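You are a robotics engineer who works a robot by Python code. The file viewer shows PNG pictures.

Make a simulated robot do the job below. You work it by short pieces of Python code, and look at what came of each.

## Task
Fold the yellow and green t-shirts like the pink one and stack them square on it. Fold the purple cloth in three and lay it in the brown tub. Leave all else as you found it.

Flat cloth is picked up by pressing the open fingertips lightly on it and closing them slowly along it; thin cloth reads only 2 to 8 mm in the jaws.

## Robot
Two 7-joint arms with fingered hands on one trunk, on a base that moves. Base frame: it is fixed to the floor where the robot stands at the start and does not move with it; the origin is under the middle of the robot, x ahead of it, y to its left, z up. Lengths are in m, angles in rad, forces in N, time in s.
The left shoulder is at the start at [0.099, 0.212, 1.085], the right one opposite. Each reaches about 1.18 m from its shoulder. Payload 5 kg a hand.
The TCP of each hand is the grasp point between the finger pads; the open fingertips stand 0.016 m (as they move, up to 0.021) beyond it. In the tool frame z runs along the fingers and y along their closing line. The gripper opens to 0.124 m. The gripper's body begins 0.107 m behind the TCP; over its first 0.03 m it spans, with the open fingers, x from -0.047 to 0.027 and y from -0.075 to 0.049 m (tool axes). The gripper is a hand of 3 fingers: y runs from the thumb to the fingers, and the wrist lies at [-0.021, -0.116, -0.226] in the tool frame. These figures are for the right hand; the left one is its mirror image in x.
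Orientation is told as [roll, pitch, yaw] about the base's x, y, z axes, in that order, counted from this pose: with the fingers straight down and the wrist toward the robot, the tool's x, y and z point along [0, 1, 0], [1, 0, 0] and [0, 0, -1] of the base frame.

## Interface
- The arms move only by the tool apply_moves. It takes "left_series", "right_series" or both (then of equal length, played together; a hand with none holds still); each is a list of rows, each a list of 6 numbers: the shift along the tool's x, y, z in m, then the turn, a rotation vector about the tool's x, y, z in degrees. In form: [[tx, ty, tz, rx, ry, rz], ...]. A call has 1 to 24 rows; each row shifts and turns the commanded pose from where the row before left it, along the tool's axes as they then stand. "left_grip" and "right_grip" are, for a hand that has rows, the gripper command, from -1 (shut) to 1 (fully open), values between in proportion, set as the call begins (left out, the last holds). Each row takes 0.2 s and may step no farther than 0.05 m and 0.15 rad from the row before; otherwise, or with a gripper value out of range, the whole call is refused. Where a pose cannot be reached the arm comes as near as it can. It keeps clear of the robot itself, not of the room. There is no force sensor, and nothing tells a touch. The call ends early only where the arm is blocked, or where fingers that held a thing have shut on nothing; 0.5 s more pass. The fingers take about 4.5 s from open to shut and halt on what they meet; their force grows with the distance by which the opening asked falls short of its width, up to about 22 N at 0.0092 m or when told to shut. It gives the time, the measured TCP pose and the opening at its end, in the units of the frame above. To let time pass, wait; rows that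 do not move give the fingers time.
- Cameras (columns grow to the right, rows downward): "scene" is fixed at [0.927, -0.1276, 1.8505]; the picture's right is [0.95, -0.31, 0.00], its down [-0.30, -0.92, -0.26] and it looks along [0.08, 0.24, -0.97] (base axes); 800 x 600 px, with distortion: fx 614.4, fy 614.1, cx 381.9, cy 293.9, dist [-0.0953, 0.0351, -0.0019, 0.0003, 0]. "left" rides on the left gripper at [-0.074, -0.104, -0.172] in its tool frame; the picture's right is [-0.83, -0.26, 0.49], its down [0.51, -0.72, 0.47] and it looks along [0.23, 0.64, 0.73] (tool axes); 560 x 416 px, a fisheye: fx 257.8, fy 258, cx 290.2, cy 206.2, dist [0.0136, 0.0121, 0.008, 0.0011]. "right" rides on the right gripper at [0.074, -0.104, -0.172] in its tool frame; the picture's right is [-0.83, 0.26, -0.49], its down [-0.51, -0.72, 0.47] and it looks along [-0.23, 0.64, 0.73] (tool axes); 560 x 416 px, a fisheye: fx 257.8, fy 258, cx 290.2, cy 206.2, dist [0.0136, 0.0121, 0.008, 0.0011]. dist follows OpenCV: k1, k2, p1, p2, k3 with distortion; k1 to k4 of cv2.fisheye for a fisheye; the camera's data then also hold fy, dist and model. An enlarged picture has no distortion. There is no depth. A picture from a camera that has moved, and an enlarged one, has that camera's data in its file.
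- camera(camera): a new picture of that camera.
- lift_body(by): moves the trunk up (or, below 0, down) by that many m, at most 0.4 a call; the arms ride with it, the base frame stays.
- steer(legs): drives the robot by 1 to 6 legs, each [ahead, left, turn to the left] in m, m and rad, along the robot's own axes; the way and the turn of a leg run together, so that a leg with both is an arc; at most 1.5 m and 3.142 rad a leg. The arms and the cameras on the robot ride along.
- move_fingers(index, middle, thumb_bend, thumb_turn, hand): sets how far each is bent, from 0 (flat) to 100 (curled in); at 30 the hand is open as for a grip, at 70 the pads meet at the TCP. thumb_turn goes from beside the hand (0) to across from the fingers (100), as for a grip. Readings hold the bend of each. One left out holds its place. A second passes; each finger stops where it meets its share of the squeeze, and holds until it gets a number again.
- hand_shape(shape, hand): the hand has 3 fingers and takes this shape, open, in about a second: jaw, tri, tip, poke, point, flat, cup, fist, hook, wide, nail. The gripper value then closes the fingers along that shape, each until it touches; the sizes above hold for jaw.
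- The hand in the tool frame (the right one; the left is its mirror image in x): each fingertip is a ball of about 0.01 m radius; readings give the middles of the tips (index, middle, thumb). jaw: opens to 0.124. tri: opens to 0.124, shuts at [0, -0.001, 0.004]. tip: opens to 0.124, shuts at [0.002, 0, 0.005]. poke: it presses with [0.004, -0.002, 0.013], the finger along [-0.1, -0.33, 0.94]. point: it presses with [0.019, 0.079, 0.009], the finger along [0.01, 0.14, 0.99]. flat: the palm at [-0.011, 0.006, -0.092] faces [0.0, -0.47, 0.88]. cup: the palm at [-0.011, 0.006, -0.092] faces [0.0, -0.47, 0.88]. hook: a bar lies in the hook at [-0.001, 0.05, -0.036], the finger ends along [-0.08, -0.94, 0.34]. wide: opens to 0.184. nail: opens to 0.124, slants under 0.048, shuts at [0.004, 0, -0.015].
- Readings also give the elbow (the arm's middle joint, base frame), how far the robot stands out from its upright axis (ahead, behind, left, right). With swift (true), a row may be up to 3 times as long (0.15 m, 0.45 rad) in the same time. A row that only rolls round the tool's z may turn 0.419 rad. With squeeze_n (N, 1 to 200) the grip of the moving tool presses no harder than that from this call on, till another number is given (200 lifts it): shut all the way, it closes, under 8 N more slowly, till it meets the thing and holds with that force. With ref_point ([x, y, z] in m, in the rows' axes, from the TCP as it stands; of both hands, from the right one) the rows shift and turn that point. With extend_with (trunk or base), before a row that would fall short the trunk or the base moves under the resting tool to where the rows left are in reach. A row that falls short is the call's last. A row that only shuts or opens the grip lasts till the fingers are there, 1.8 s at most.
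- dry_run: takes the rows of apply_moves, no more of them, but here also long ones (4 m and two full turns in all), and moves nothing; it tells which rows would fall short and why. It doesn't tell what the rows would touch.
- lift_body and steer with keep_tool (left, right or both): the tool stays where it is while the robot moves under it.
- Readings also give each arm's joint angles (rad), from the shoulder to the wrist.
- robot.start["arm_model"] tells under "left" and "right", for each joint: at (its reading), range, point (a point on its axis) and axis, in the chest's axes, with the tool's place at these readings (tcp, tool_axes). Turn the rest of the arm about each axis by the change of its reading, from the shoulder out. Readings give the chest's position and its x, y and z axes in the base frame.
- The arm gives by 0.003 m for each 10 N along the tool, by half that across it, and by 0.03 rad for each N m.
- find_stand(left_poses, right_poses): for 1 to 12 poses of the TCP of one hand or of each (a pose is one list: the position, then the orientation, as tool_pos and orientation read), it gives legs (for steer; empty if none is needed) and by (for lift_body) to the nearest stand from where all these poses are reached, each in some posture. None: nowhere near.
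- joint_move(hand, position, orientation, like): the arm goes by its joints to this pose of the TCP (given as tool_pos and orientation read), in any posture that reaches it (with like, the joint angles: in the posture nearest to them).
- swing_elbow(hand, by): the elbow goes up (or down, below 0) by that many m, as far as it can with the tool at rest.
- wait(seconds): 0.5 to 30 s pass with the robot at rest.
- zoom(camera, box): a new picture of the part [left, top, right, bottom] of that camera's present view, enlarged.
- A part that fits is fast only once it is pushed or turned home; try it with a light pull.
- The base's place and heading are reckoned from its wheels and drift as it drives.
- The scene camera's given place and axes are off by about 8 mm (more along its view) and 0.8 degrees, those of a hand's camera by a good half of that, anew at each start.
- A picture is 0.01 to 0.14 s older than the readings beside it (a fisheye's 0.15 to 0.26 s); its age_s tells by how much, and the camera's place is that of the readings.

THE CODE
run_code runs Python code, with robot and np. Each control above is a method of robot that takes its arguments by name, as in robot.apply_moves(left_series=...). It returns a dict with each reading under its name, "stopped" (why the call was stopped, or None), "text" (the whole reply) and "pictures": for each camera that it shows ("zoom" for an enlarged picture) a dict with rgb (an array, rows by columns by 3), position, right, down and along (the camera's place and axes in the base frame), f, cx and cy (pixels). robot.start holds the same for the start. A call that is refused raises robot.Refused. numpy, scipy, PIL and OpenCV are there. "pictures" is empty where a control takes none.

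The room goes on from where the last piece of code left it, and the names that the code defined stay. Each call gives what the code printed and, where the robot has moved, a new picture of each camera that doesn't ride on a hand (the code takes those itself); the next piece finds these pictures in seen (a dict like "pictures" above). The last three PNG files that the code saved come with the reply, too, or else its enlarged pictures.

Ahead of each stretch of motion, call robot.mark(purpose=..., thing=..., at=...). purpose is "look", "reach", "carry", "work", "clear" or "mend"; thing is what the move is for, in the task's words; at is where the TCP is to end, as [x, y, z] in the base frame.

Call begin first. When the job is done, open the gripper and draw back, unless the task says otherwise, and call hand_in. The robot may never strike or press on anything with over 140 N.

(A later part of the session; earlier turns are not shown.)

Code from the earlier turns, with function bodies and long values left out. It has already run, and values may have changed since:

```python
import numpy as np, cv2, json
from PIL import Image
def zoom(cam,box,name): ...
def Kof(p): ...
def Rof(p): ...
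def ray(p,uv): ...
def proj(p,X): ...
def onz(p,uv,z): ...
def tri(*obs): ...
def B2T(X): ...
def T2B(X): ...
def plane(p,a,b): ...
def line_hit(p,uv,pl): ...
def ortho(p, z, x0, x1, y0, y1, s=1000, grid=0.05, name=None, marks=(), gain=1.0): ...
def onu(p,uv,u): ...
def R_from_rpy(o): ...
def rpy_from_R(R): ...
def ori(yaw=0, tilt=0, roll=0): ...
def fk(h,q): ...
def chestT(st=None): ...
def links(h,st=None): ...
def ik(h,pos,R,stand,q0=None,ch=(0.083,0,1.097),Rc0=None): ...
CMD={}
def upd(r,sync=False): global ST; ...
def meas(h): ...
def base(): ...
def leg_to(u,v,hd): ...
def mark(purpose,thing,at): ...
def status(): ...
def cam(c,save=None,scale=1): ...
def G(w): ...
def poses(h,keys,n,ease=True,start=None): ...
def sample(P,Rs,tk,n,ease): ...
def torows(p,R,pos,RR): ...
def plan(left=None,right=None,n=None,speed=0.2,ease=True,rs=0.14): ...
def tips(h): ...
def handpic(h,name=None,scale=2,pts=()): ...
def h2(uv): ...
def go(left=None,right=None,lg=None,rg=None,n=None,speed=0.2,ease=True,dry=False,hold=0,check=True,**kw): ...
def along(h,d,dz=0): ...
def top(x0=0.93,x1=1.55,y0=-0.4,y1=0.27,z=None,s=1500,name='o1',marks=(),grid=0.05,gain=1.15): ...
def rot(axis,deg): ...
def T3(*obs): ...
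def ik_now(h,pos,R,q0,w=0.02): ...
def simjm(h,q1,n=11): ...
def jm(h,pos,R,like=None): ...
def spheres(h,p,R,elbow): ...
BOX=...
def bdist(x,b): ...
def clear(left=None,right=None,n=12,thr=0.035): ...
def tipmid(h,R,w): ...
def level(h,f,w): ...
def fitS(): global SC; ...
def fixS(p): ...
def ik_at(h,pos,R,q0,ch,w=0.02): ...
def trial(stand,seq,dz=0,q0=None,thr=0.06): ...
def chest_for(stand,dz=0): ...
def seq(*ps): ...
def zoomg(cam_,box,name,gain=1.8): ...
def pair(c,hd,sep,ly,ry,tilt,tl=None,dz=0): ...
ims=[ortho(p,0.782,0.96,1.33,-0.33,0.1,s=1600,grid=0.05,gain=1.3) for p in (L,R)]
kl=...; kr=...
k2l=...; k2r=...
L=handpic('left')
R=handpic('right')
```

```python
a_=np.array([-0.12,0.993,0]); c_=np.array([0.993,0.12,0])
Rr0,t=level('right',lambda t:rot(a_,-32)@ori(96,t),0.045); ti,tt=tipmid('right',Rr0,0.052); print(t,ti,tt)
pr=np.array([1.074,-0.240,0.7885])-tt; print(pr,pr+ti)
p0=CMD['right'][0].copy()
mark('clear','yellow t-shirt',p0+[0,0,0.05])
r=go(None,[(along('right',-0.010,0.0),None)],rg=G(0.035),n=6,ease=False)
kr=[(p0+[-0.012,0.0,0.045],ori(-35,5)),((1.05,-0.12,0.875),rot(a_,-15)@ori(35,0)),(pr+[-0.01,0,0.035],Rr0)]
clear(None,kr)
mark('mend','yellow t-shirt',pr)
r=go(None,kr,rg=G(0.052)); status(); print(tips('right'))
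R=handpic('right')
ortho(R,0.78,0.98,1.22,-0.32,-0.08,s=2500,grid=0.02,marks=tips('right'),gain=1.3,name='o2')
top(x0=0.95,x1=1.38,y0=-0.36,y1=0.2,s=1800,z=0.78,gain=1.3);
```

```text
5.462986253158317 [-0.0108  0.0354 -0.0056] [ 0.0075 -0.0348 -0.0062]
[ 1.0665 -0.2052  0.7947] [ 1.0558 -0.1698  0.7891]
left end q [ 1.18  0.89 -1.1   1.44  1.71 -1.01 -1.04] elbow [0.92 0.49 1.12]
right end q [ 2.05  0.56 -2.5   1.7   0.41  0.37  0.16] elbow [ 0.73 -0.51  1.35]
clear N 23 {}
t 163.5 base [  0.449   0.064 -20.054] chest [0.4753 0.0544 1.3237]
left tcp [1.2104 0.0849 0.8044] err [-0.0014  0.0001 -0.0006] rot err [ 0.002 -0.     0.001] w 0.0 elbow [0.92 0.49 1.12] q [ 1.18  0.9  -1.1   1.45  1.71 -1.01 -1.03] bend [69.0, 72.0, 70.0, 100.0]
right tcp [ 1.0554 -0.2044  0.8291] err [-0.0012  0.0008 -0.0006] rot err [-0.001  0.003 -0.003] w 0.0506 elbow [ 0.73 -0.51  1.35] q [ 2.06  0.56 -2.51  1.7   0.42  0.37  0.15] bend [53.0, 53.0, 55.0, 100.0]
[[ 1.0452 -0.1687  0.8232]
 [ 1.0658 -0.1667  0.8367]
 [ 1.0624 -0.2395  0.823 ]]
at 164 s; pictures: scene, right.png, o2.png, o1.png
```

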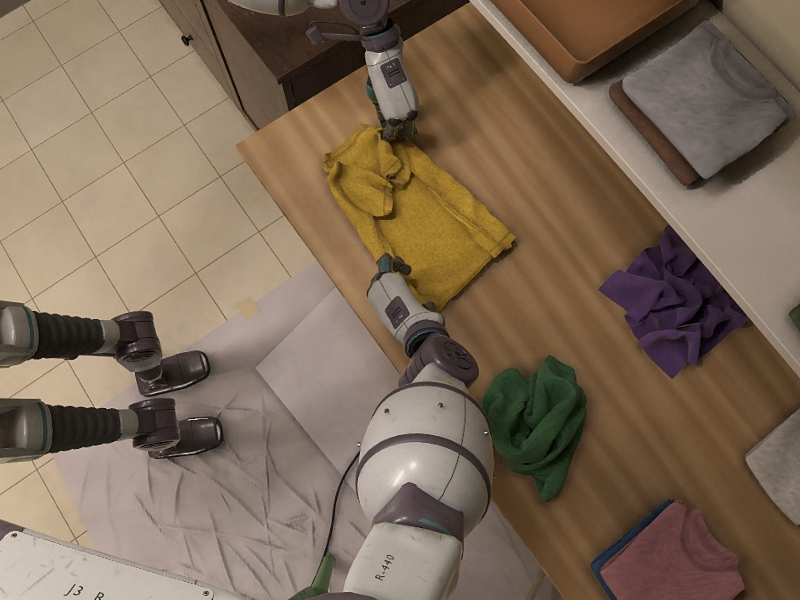

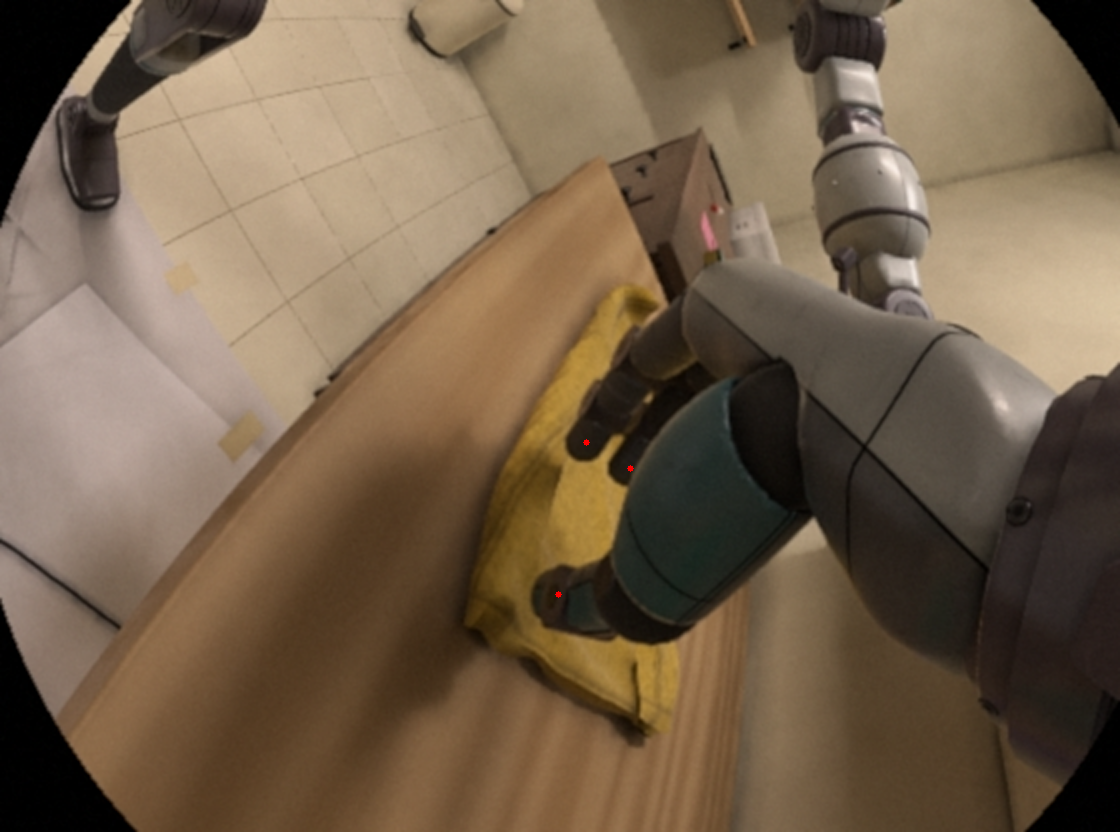

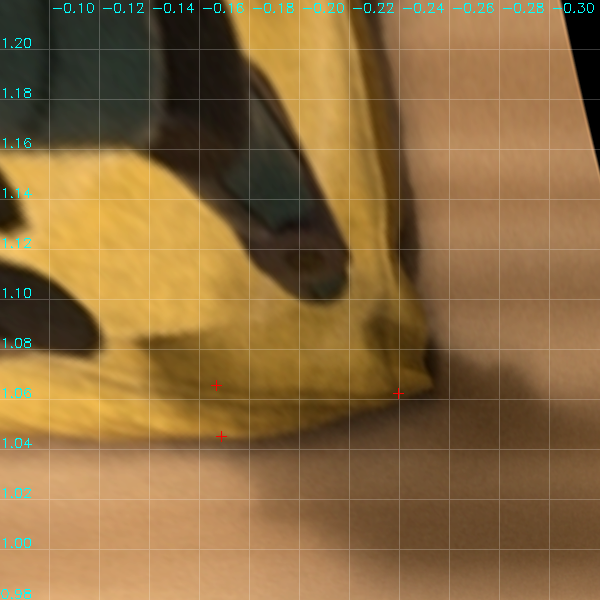

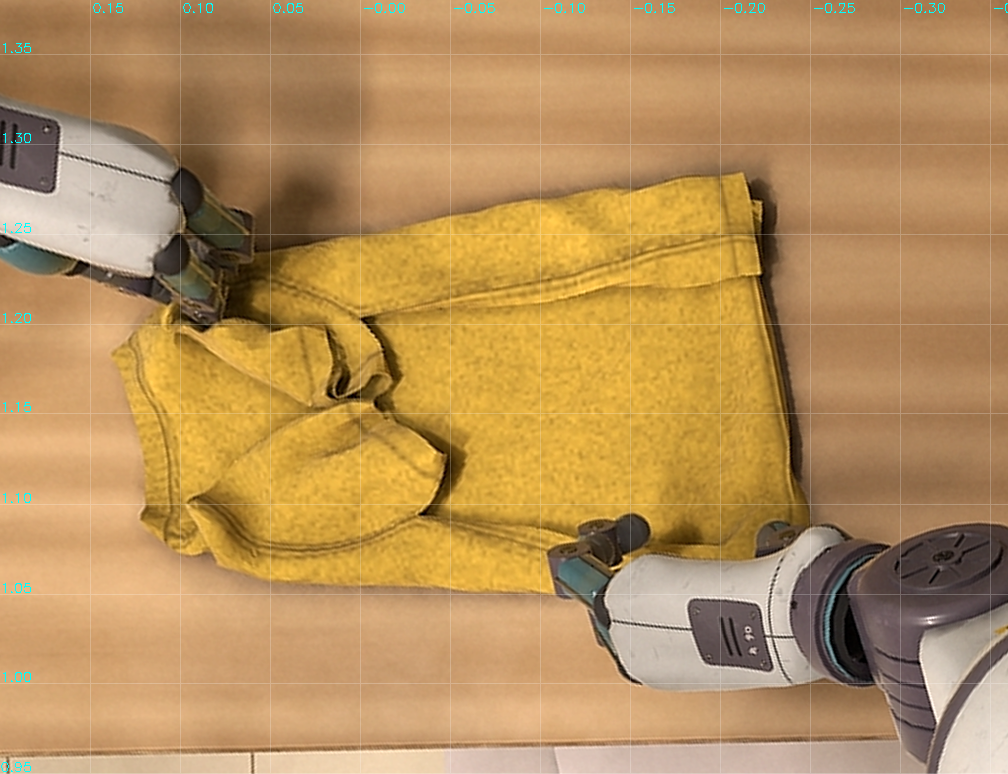

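```python
status()
top(0.95,1.45,-0.35,0.25,0.78,1600,0.05,1.0,[])
handpic('right')
import inspect
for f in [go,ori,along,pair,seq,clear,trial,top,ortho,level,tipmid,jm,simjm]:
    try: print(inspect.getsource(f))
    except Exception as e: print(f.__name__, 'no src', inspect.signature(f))
```

```text
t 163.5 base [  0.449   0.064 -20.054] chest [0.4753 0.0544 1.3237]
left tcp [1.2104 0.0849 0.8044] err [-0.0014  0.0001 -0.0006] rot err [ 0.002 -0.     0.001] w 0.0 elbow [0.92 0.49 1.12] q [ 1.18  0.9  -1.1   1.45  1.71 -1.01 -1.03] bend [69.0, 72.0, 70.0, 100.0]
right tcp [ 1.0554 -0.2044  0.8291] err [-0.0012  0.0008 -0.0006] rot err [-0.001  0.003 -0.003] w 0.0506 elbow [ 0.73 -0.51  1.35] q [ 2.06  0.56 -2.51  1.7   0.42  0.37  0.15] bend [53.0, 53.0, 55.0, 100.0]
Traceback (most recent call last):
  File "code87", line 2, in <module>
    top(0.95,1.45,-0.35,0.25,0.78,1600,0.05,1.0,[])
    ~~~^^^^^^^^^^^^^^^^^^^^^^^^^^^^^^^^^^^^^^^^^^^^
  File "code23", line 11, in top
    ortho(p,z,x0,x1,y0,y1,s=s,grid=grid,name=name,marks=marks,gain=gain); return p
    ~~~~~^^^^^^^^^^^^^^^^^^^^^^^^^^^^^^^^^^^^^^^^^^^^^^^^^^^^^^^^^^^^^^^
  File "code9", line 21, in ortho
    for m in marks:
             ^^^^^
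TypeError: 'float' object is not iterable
at 164 s; pictures: 314_zoom.png
```

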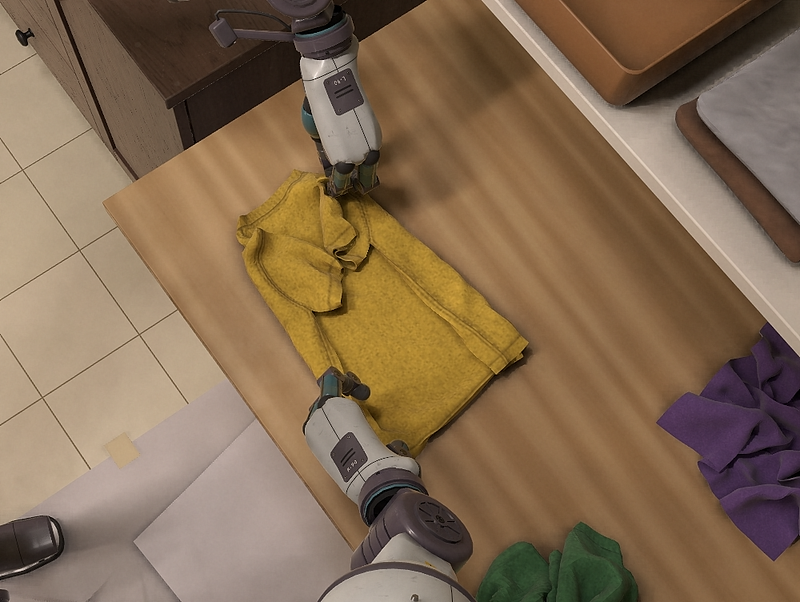

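```python
print(BOX)
top(0.95,1.45,-0.35,0.25)
handpic('right')
```

```text
{'shelf': ([1.338, -2, 1.09], [1.6, 0.25, 1.112]), 'table': ([0.962, -1.08, 0.73], [1.6, 0.25, 0.772]), 'wall': ([1.59, -3, 0], [2, 3, 3]), 'dresser': ([1.08, 0.3, 0], [1.6, 1.3, 0.81]), 'pole': ([0.775, -1.013, 0], [0.795, -0.993, 2.2]), 'chair': ([0.15, -0.95, 0], [0.62, -0.45, 0.82]), 'printer': ([1.04, -1.08, 0.77], [1.2, -0.95, 0.87]), 'tub': ([1.345, -0.15, 1.11], [1.58, 0.24, 1.162]), 'shelfstack': ([1.37, -0.37, 1.11], [1.58, -0.16, 1.16]), 'upper': ([1.31, -2, 1.47], [1.6, 0.3, 1.52])}
at 164 s; pictures: o1.png, right.png
```

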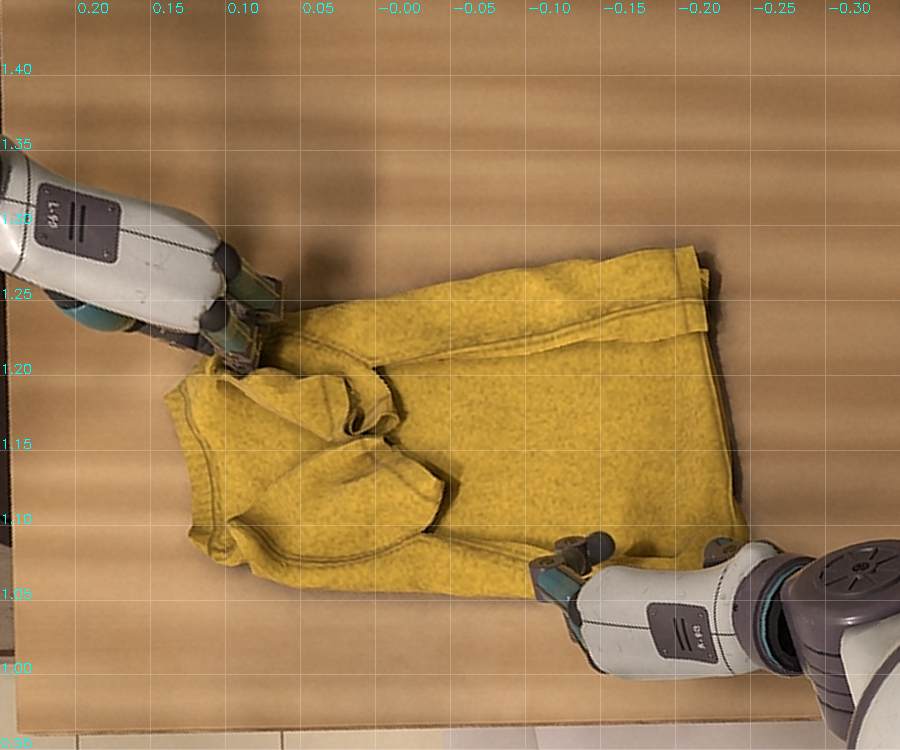

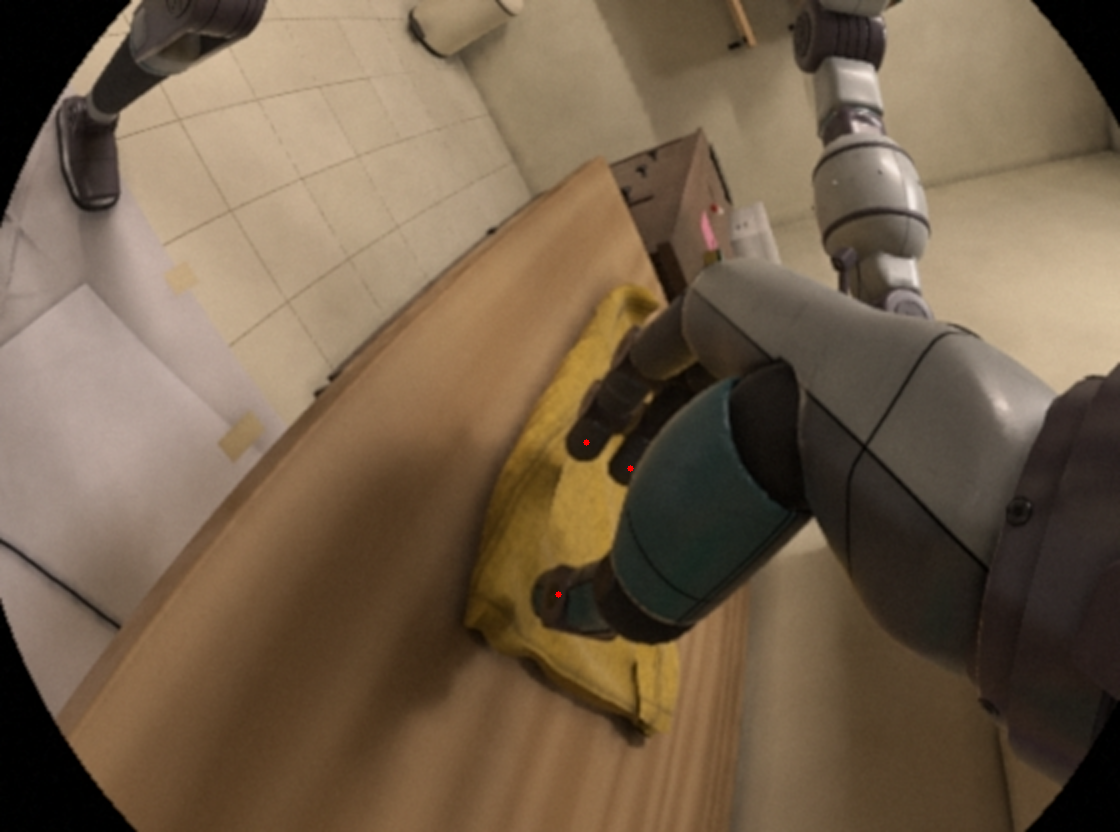

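```python
print(Rr0, pr, tips('right'))
```

```text
[[-0.8437 -0.1565  0.5135]
 [-0.0863  0.9837  0.1579]
 [-0.5299  0.0889 -0.8434]] [ 1.0665 -0.2052  0.7947] [[ 1.0452 -0.1687  0.8232]
 [ 1.0658 -0.1667  0.8367]
 [ 1.0624 -0.2395  0.823 ]]
at 164 s; pictures: none, as the robot has not moved
```

```python
p1=pr+np.array([-0.004,0,0])
mark('reach','yellow t-shirt',p1)
go(right=[(p1,Rr0)],n=3)
print(tips('right').round(4))
p2=along('right',0.025)
go(right=[(p2,None)],rg=-1,n=9,hold=3,ease=False)
status(); print(tips('right').round(4))
handpic('right'); top(0.95,1.45,-0.35,0.25)
```

```text
[[ 1.0522 -0.1691  0.7913]
 [ 1.0727 -0.1669  0.8049]
 [ 1.0715 -0.24    0.7929]]
t 167.4 base [  0.449   0.064 -20.054] chest [0.4741 0.0549 1.3241]
left tcp [1.2106 0.0853 0.8058] err [-0.0011  0.0005  0.0008] rot err [ 0.002 -0.     0.001] w 0.0 elbow [0.92 0.49 1.12] q [ 1.18  0.9  -1.1   1.45  1.71 -1.01 -1.04] bend [69.0, 72.0, 70.0, 100.0]
right tcp [ 1.0589 -0.1782  0.7994] err [0.0003 0.0022 0.0047] rot err [ 0.004 -0.002 -0.002] w 0.0 elbow [ 0.74 -0.51  1.31] q [ 1.95  0.56 -2.4   1.67  0.28  0.32  0.24] bend [69.0, 71.0, 70.0, 100.0]
[[ 1.0542 -0.1721  0.79  ]
 [ 1.0728 -0.1733  0.8033]
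 [ 1.0626 -0.189   0.7954]]
at 168 s; pictures: scene, right.png, o1.png
```

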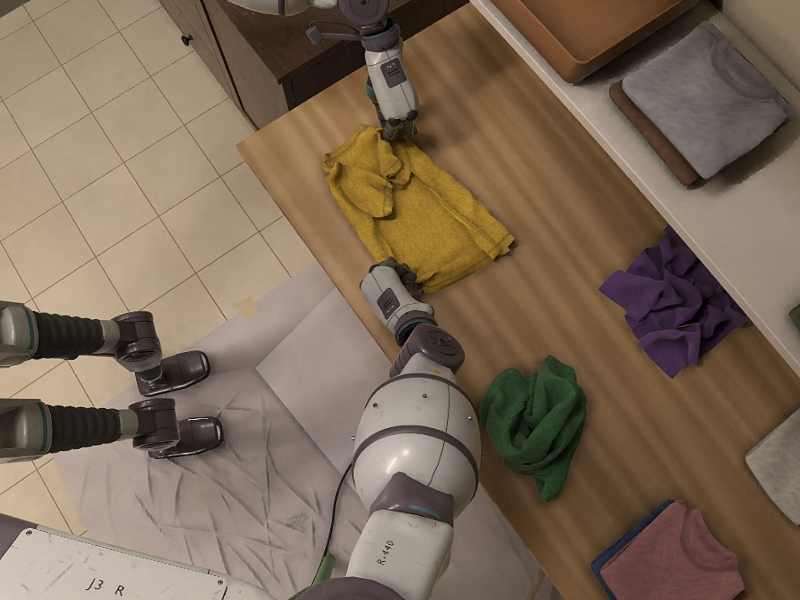

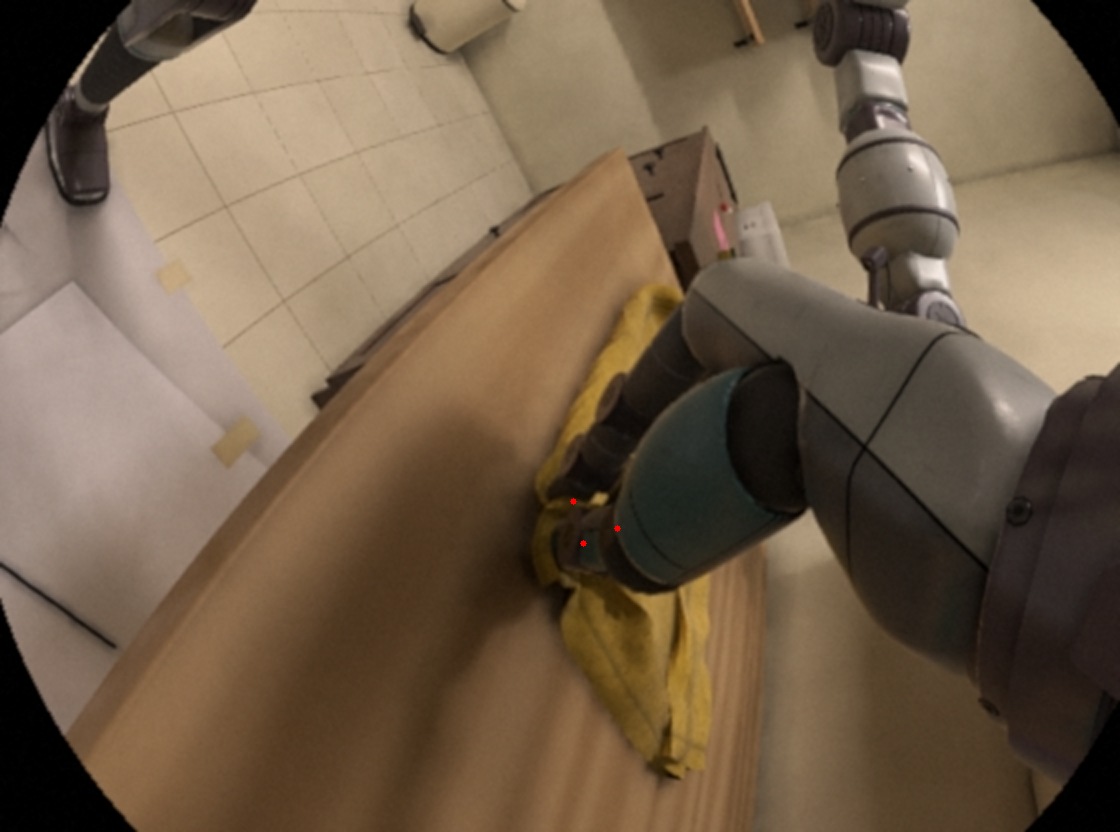

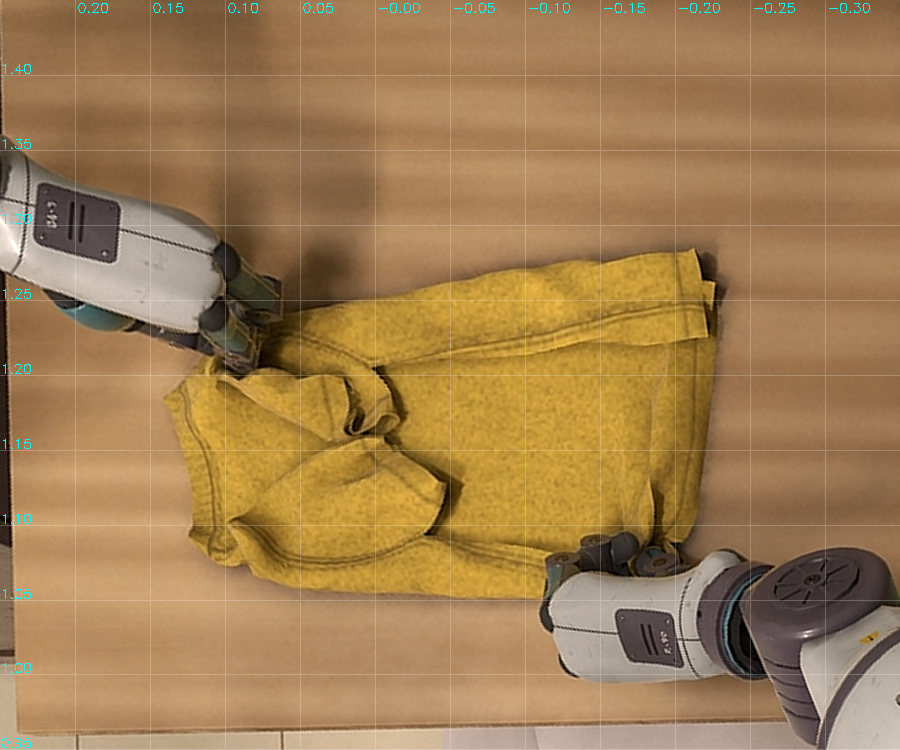

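```python
mark('work','yellow t-shirt',(1.135,-0.185,0.825))
Rr1=rot(a_,-28)@ori(96,5.5)
keys=[((1.066,-0.182,0.822),Rr0),((1.095,-0.184,0.843),Rr0),((1.125,-0.184,0.838),Rr1)]
clear(None,keys)
go(right=keys,speed=0.09)
status(); print(tips('right').round(4))
handpic('right'); top(0.95,1.45,-0.35,0.25)
```

```text
left end q [ 1.19  0.9  -1.1   1.45  1.71 -1.01 -1.04] elbow [0.92 0.49 1.12]
right end q [ 2.05  0.41 -2.49  1.51  0.31  0.48  0.42] elbow [ 0.78 -0.46  1.36]
clear N 12 {}
t 169.6 base [  0.449   0.064 -20.054] chest [0.4745 0.0544 1.3244]
left tcp [1.2109 0.0847 0.8059] err [-0.0009 -0.0001  0.0009] rot err [ 0.002 -0.     0.001] w 0.0 elbow [0.92 0.49 1.12] q [ 1.18  0.9  -1.1   1.45  1.71 -1.01 -1.04] bend [69.0, 72.0, 70.0, 100.0]
right tcp [ 1.1247 -0.1832  0.8388] err [-0.0003  0.0008  0.0008] rot err [-0.    -0.005 -0.001] w 0.0 elbow [ 0.78 -0.47  1.35] q [ 2.03  0.44 -2.44  1.51  0.21  0.46  0.48] bend [69.0, 71.0, 70.0, 100.0]
[[ 1.1203 -0.1776  0.8302]
 [ 1.1403 -0.1788  0.8412]
 [ 1.1282 -0.1949  0.8344]]
at 170 s; pictures: scene, right.png, o1.png
```

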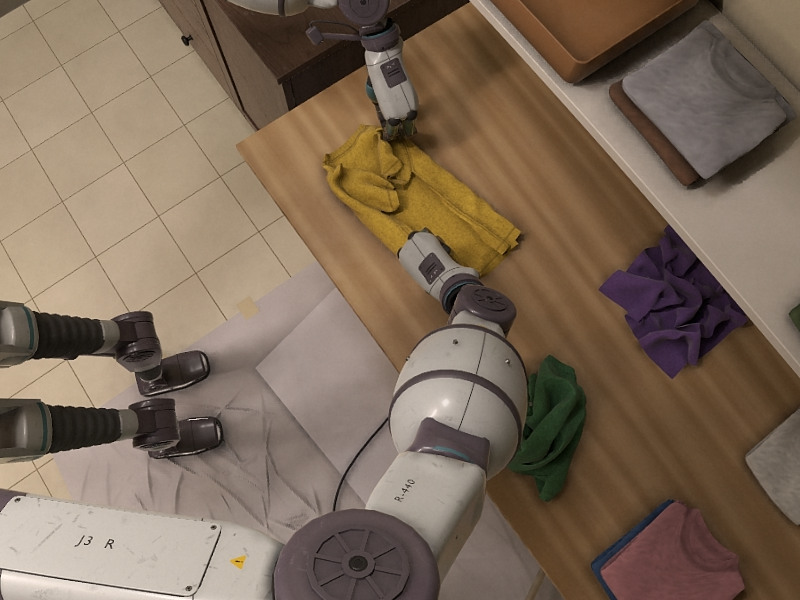

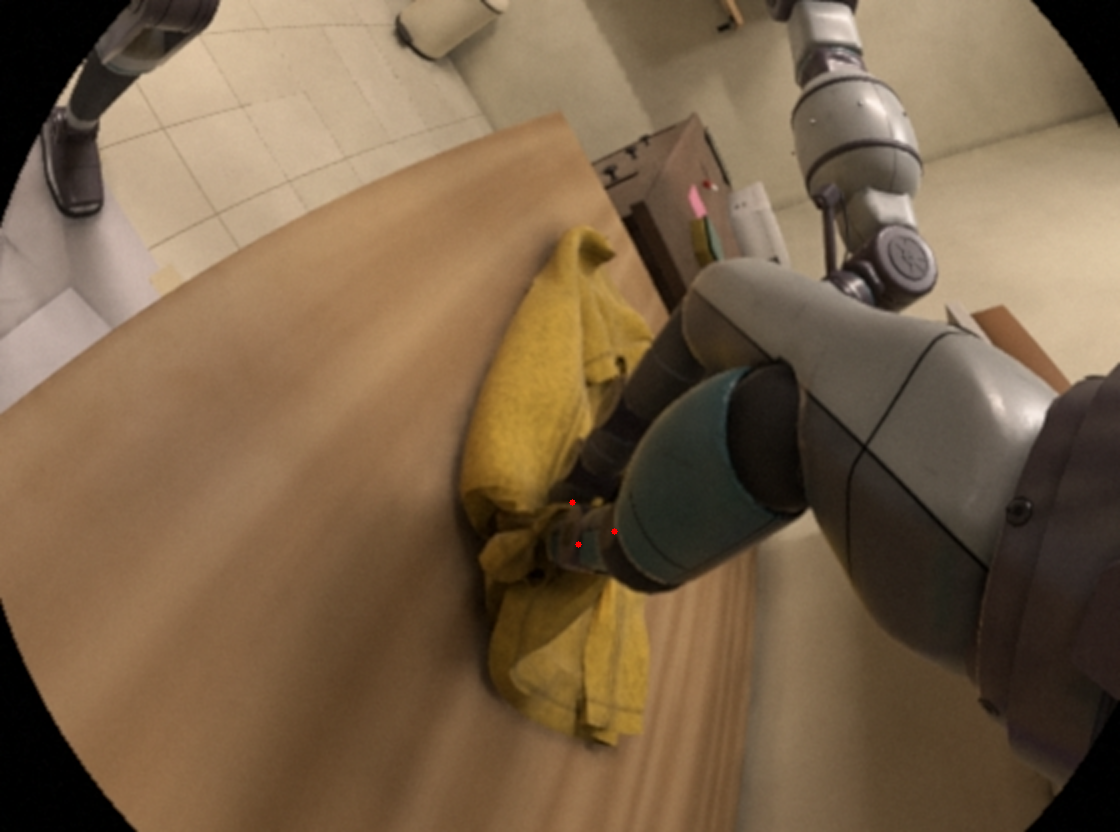

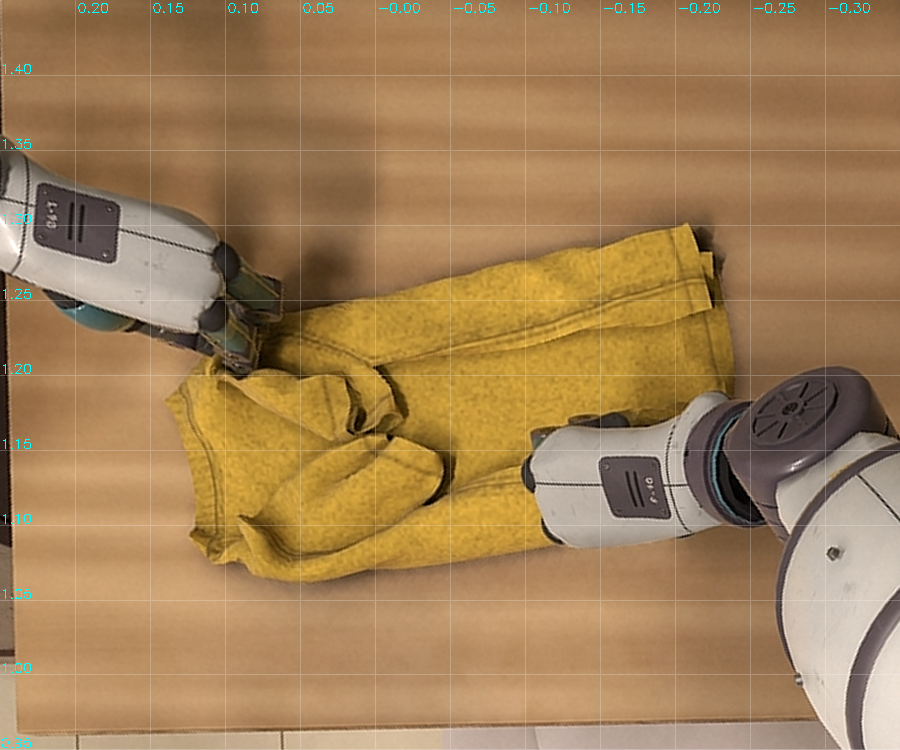

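```python
p=cam('right')
pts=[(530,300),(485,380),(463,470),(470,510),(487,600),(490,680),(515,706),(600,742),(645,730)]
for z in (0.775,0.785):
    print(z,B2T(onz(p,h2(pts),z)).round(3).tolist())
zoomg('right',[200,190,360,390],'z1',1.5)
ortho(p,0.778,0.98,1.35,-0.3,0.15,s=1800,name='o2',gain=1.4)
```

```text
0.775 [[1.073, -0.028, 0.775], [1.081, -0.113, 0.775], [1.1, -0.165, 0.775], [1.115, -0.177, 0.775], [1.148, -0.206, 0.775], [1.171, -0.237, 0.775], [1.194, -0.24, 0.775], [1.282, -0.225, 0.775], [1.339, -0.194, 0.775]]
0.785 [[1.068, -0.045, 0.785], [1.077, -0.125, 0.785], [1.094, -0.174, 0.785], [1.108, -0.185, 0.785], [1.14, -0.212, 0.785], [1.161, -0.242, 0.785], [1.182, -0.245, 0.785], [1.265, -0.231, 0.785], [1.319, -0.202, 0.785]]
at 170 s; pictures: z1.png, o2.png
```

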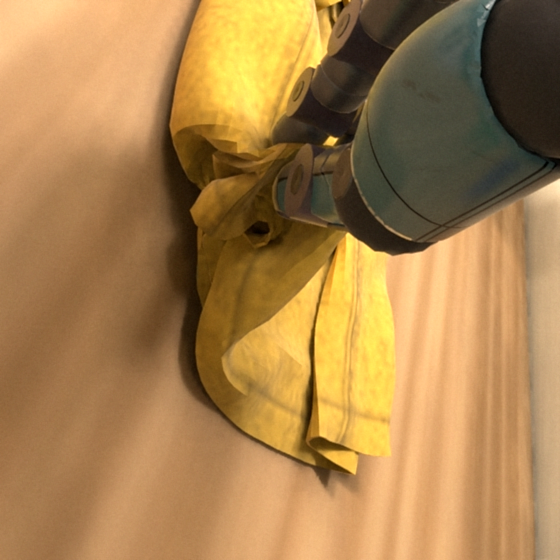

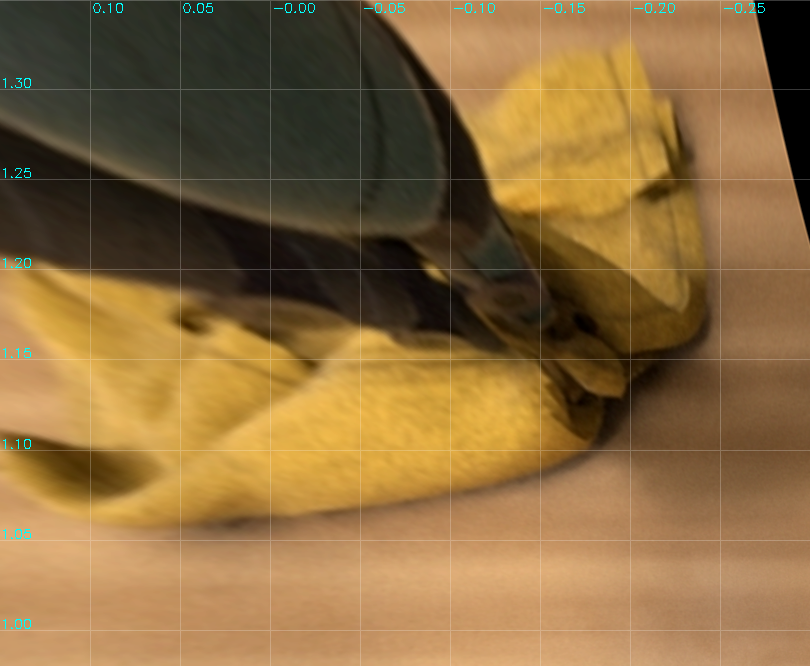

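```python
Rr2=rot(a_,-22)@ori(96,5.5)
keys=[((1.15,-0.186,0.829),Rr1),((1.172,-0.188,0.813),Rr2)]
clear(None,keys)
go(right=keys,speed=0.07)
status(); print(tips('right').round(4))
p=handpic('right'); top(0.95,1.45,-0.35,0.25)
zoomg('right',[200,190,360,390],'z1',1.5)
```

```text
left end q [ 1.19  0.9  -1.1   1.45  1.71 -1.01 -1.04] elbow [0.92 0.49 1.12]
right end q [ 1.98  0.29 -2.5   1.25  0.22  0.64  0.62] elbow [ 0.82 -0.42  1.33]
clear N 12 {}
t 171.2 base [  0.449   0.063 -20.054] chest [0.4734 0.0543 1.3254]
left tcp [1.2106 0.0845 0.8058] err [-0.0012 -0.0003  0.0008] rot err [ 0.002 -0.     0.001] w 0.0 elbow [0.92 0.49 1.12] q [ 1.18  0.89 -1.1   1.44  1.71 -1.01 -1.04] bend [69.0, 72.0, 70.0, 100.0]
right tcp [ 1.1715 -0.1877  0.8139] err [-0.0005  0.0003  0.0009] rot err [-0.001 -0.003 -0.005] w 0.0 elbow [ 0.8  -0.44  1.31] q [ 1.92  0.35 -2.37  1.25  0.01  0.63  0.75] bend [70.0, 71.0, 70.0, 100.0]
[[ 1.164  -0.1833  0.8059]
 [ 1.1873 -0.1833  0.8146]
 [ 1.1746 -0.1995  0.8093]]
at 171 s; pictures: scene, right.png, o1.png, z1.png
```

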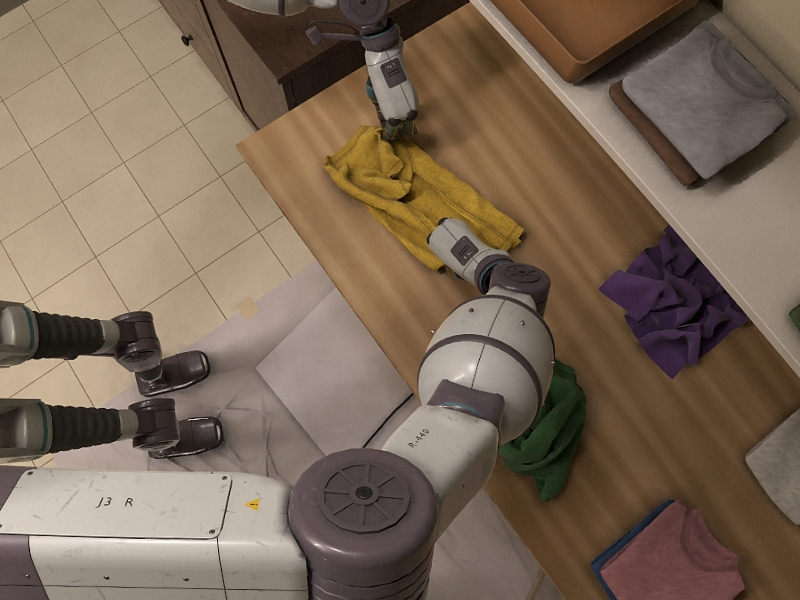

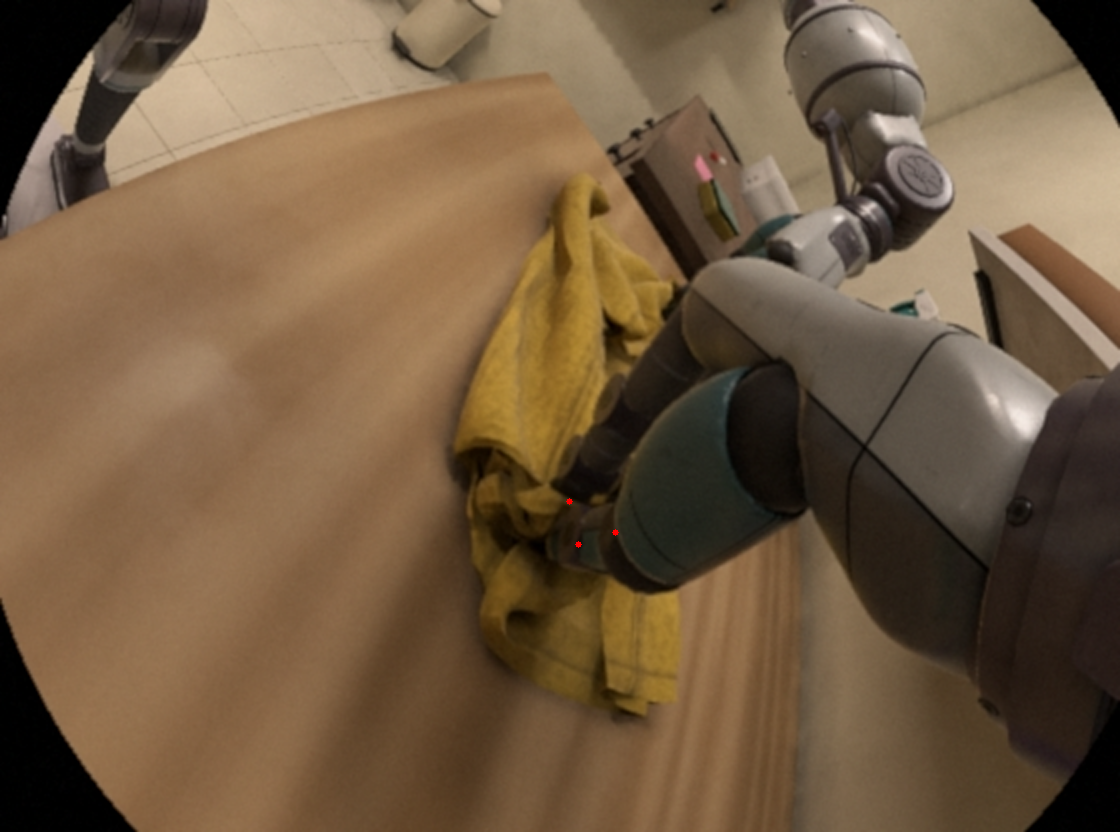

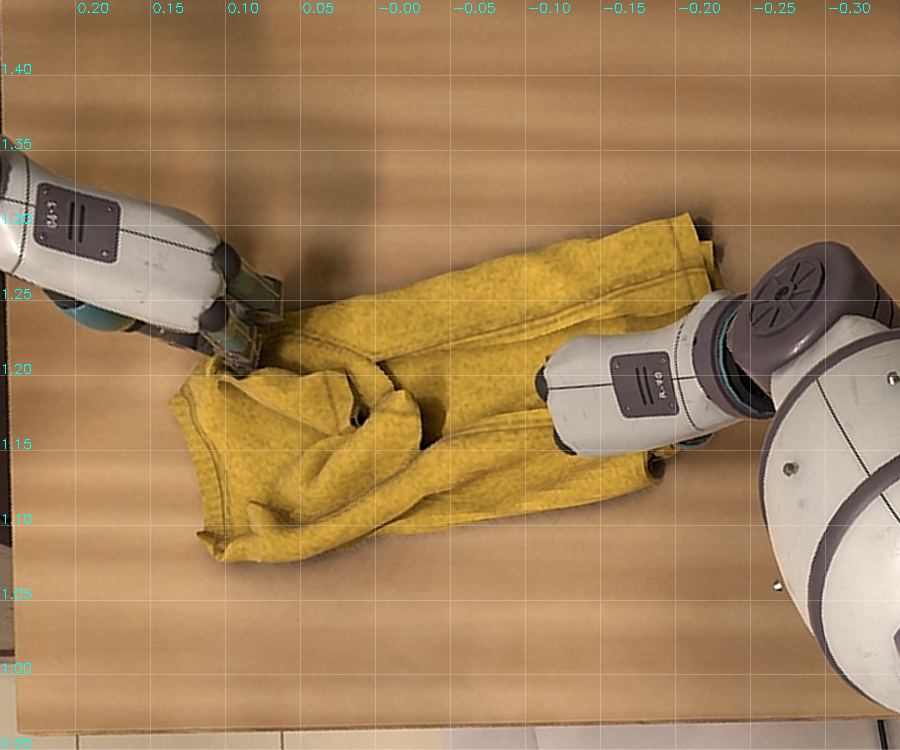

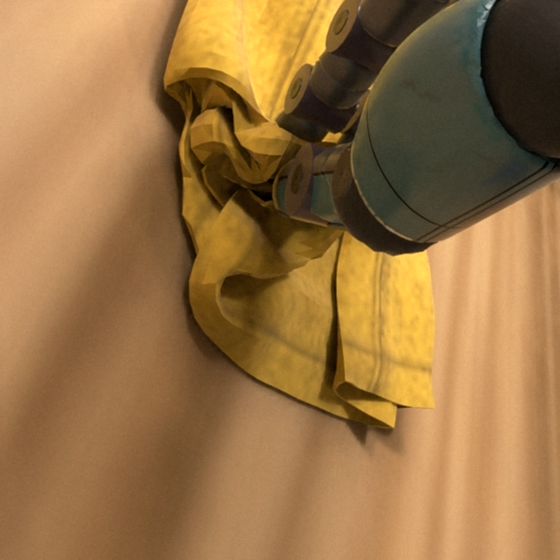

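```python
mark('clear','yellow t-shirt',(1.16,-0.22,0.87))
p3=along('right',-0.027,-0.010)
go(right=[(p3,None)],rg=G(0.05),n=9,ease=False)
print(tips('right').round(4))
p=handpic('right'); zoomg('right',[200,190,360,390],'z1',1.5)
```

```text
[[ 1.1657 -0.1809  0.7985]
 [ 1.1879 -0.1783  0.8076]
 [ 1.1821 -0.2483  0.7979]]
at 173 s; pictures: scene, right.png, z1.png
```

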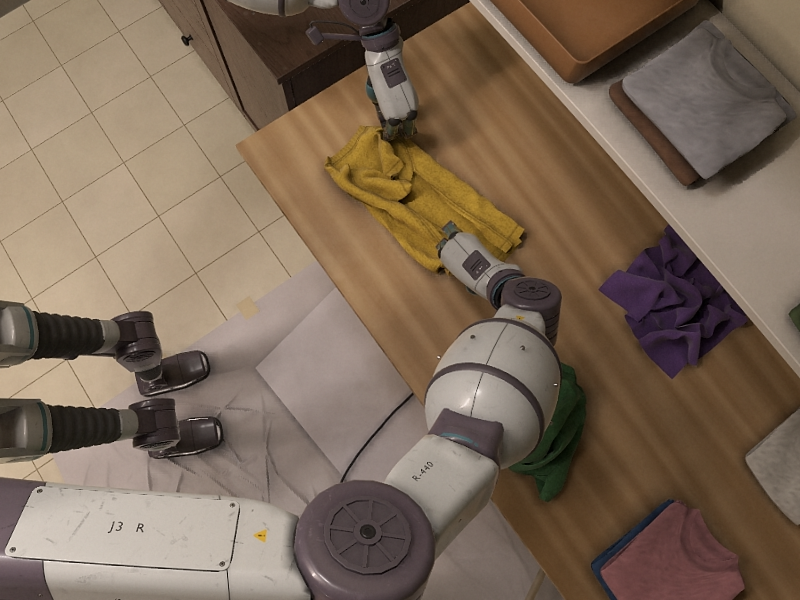

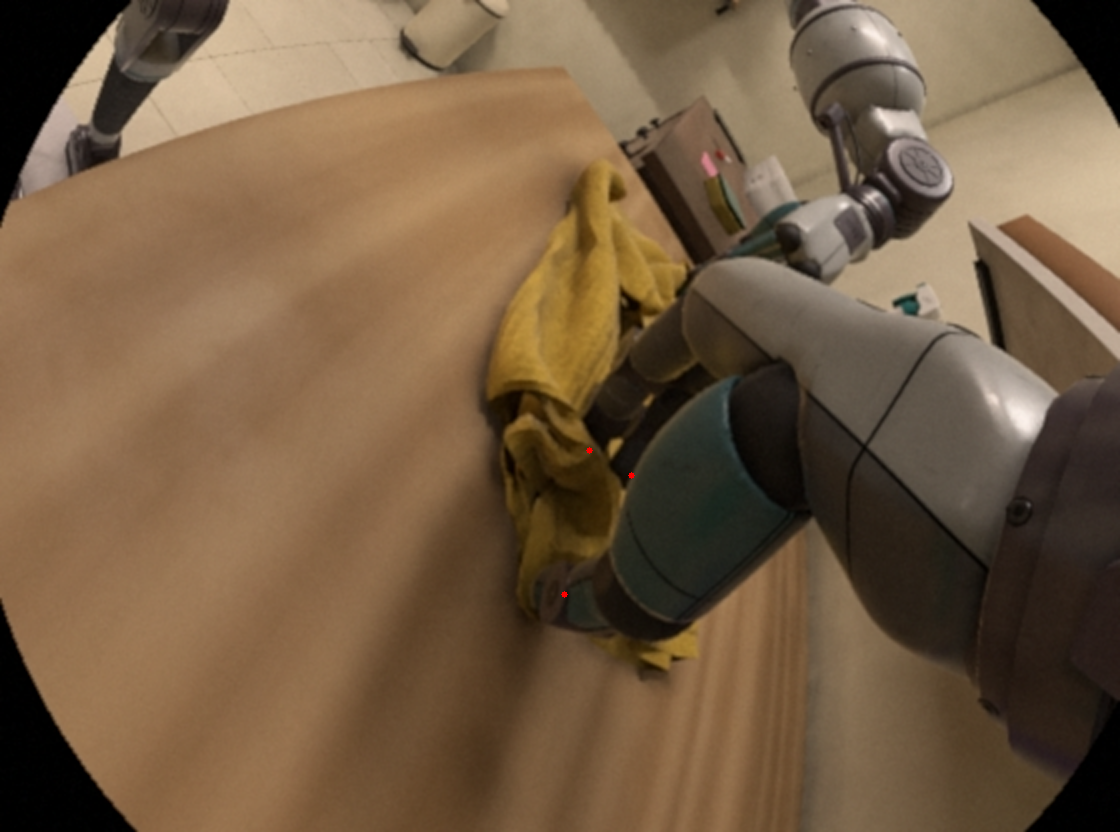

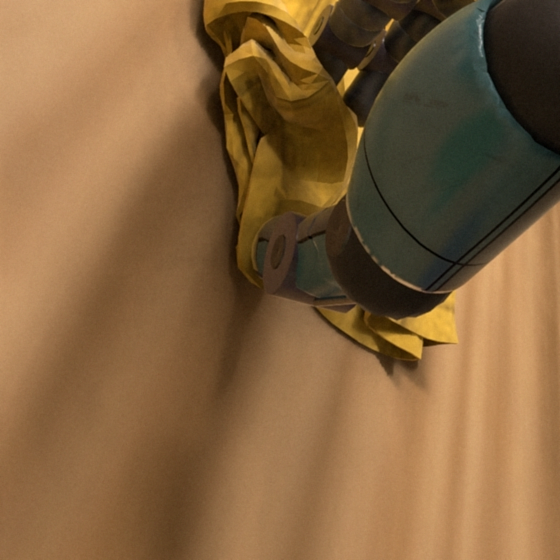

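```python
d=np.array([0.2,-0.98,0]); p0=CMD['right'][0]
mark('work','yellow t-shirt',p0+d*0.075+[0,0,0.05])
keys=[(p0+d*0.03+[0,0,0.001],None),(p0+d*0.06+[0,0,0.003],None),(p0+d*0.078+[0,0,0.02],None),(p0+d*0.085+[-0.01,0,0.06],None)]
go(right=keys,speed=0.08)
p=handpic('right'); zoomg('right',[200,110,360,310],'z1',1.5);top(0.95,1.45,-0.35,0.25)
```

```text
at 176 s; pictures: scene, right.png, z1.png, o1.png
```

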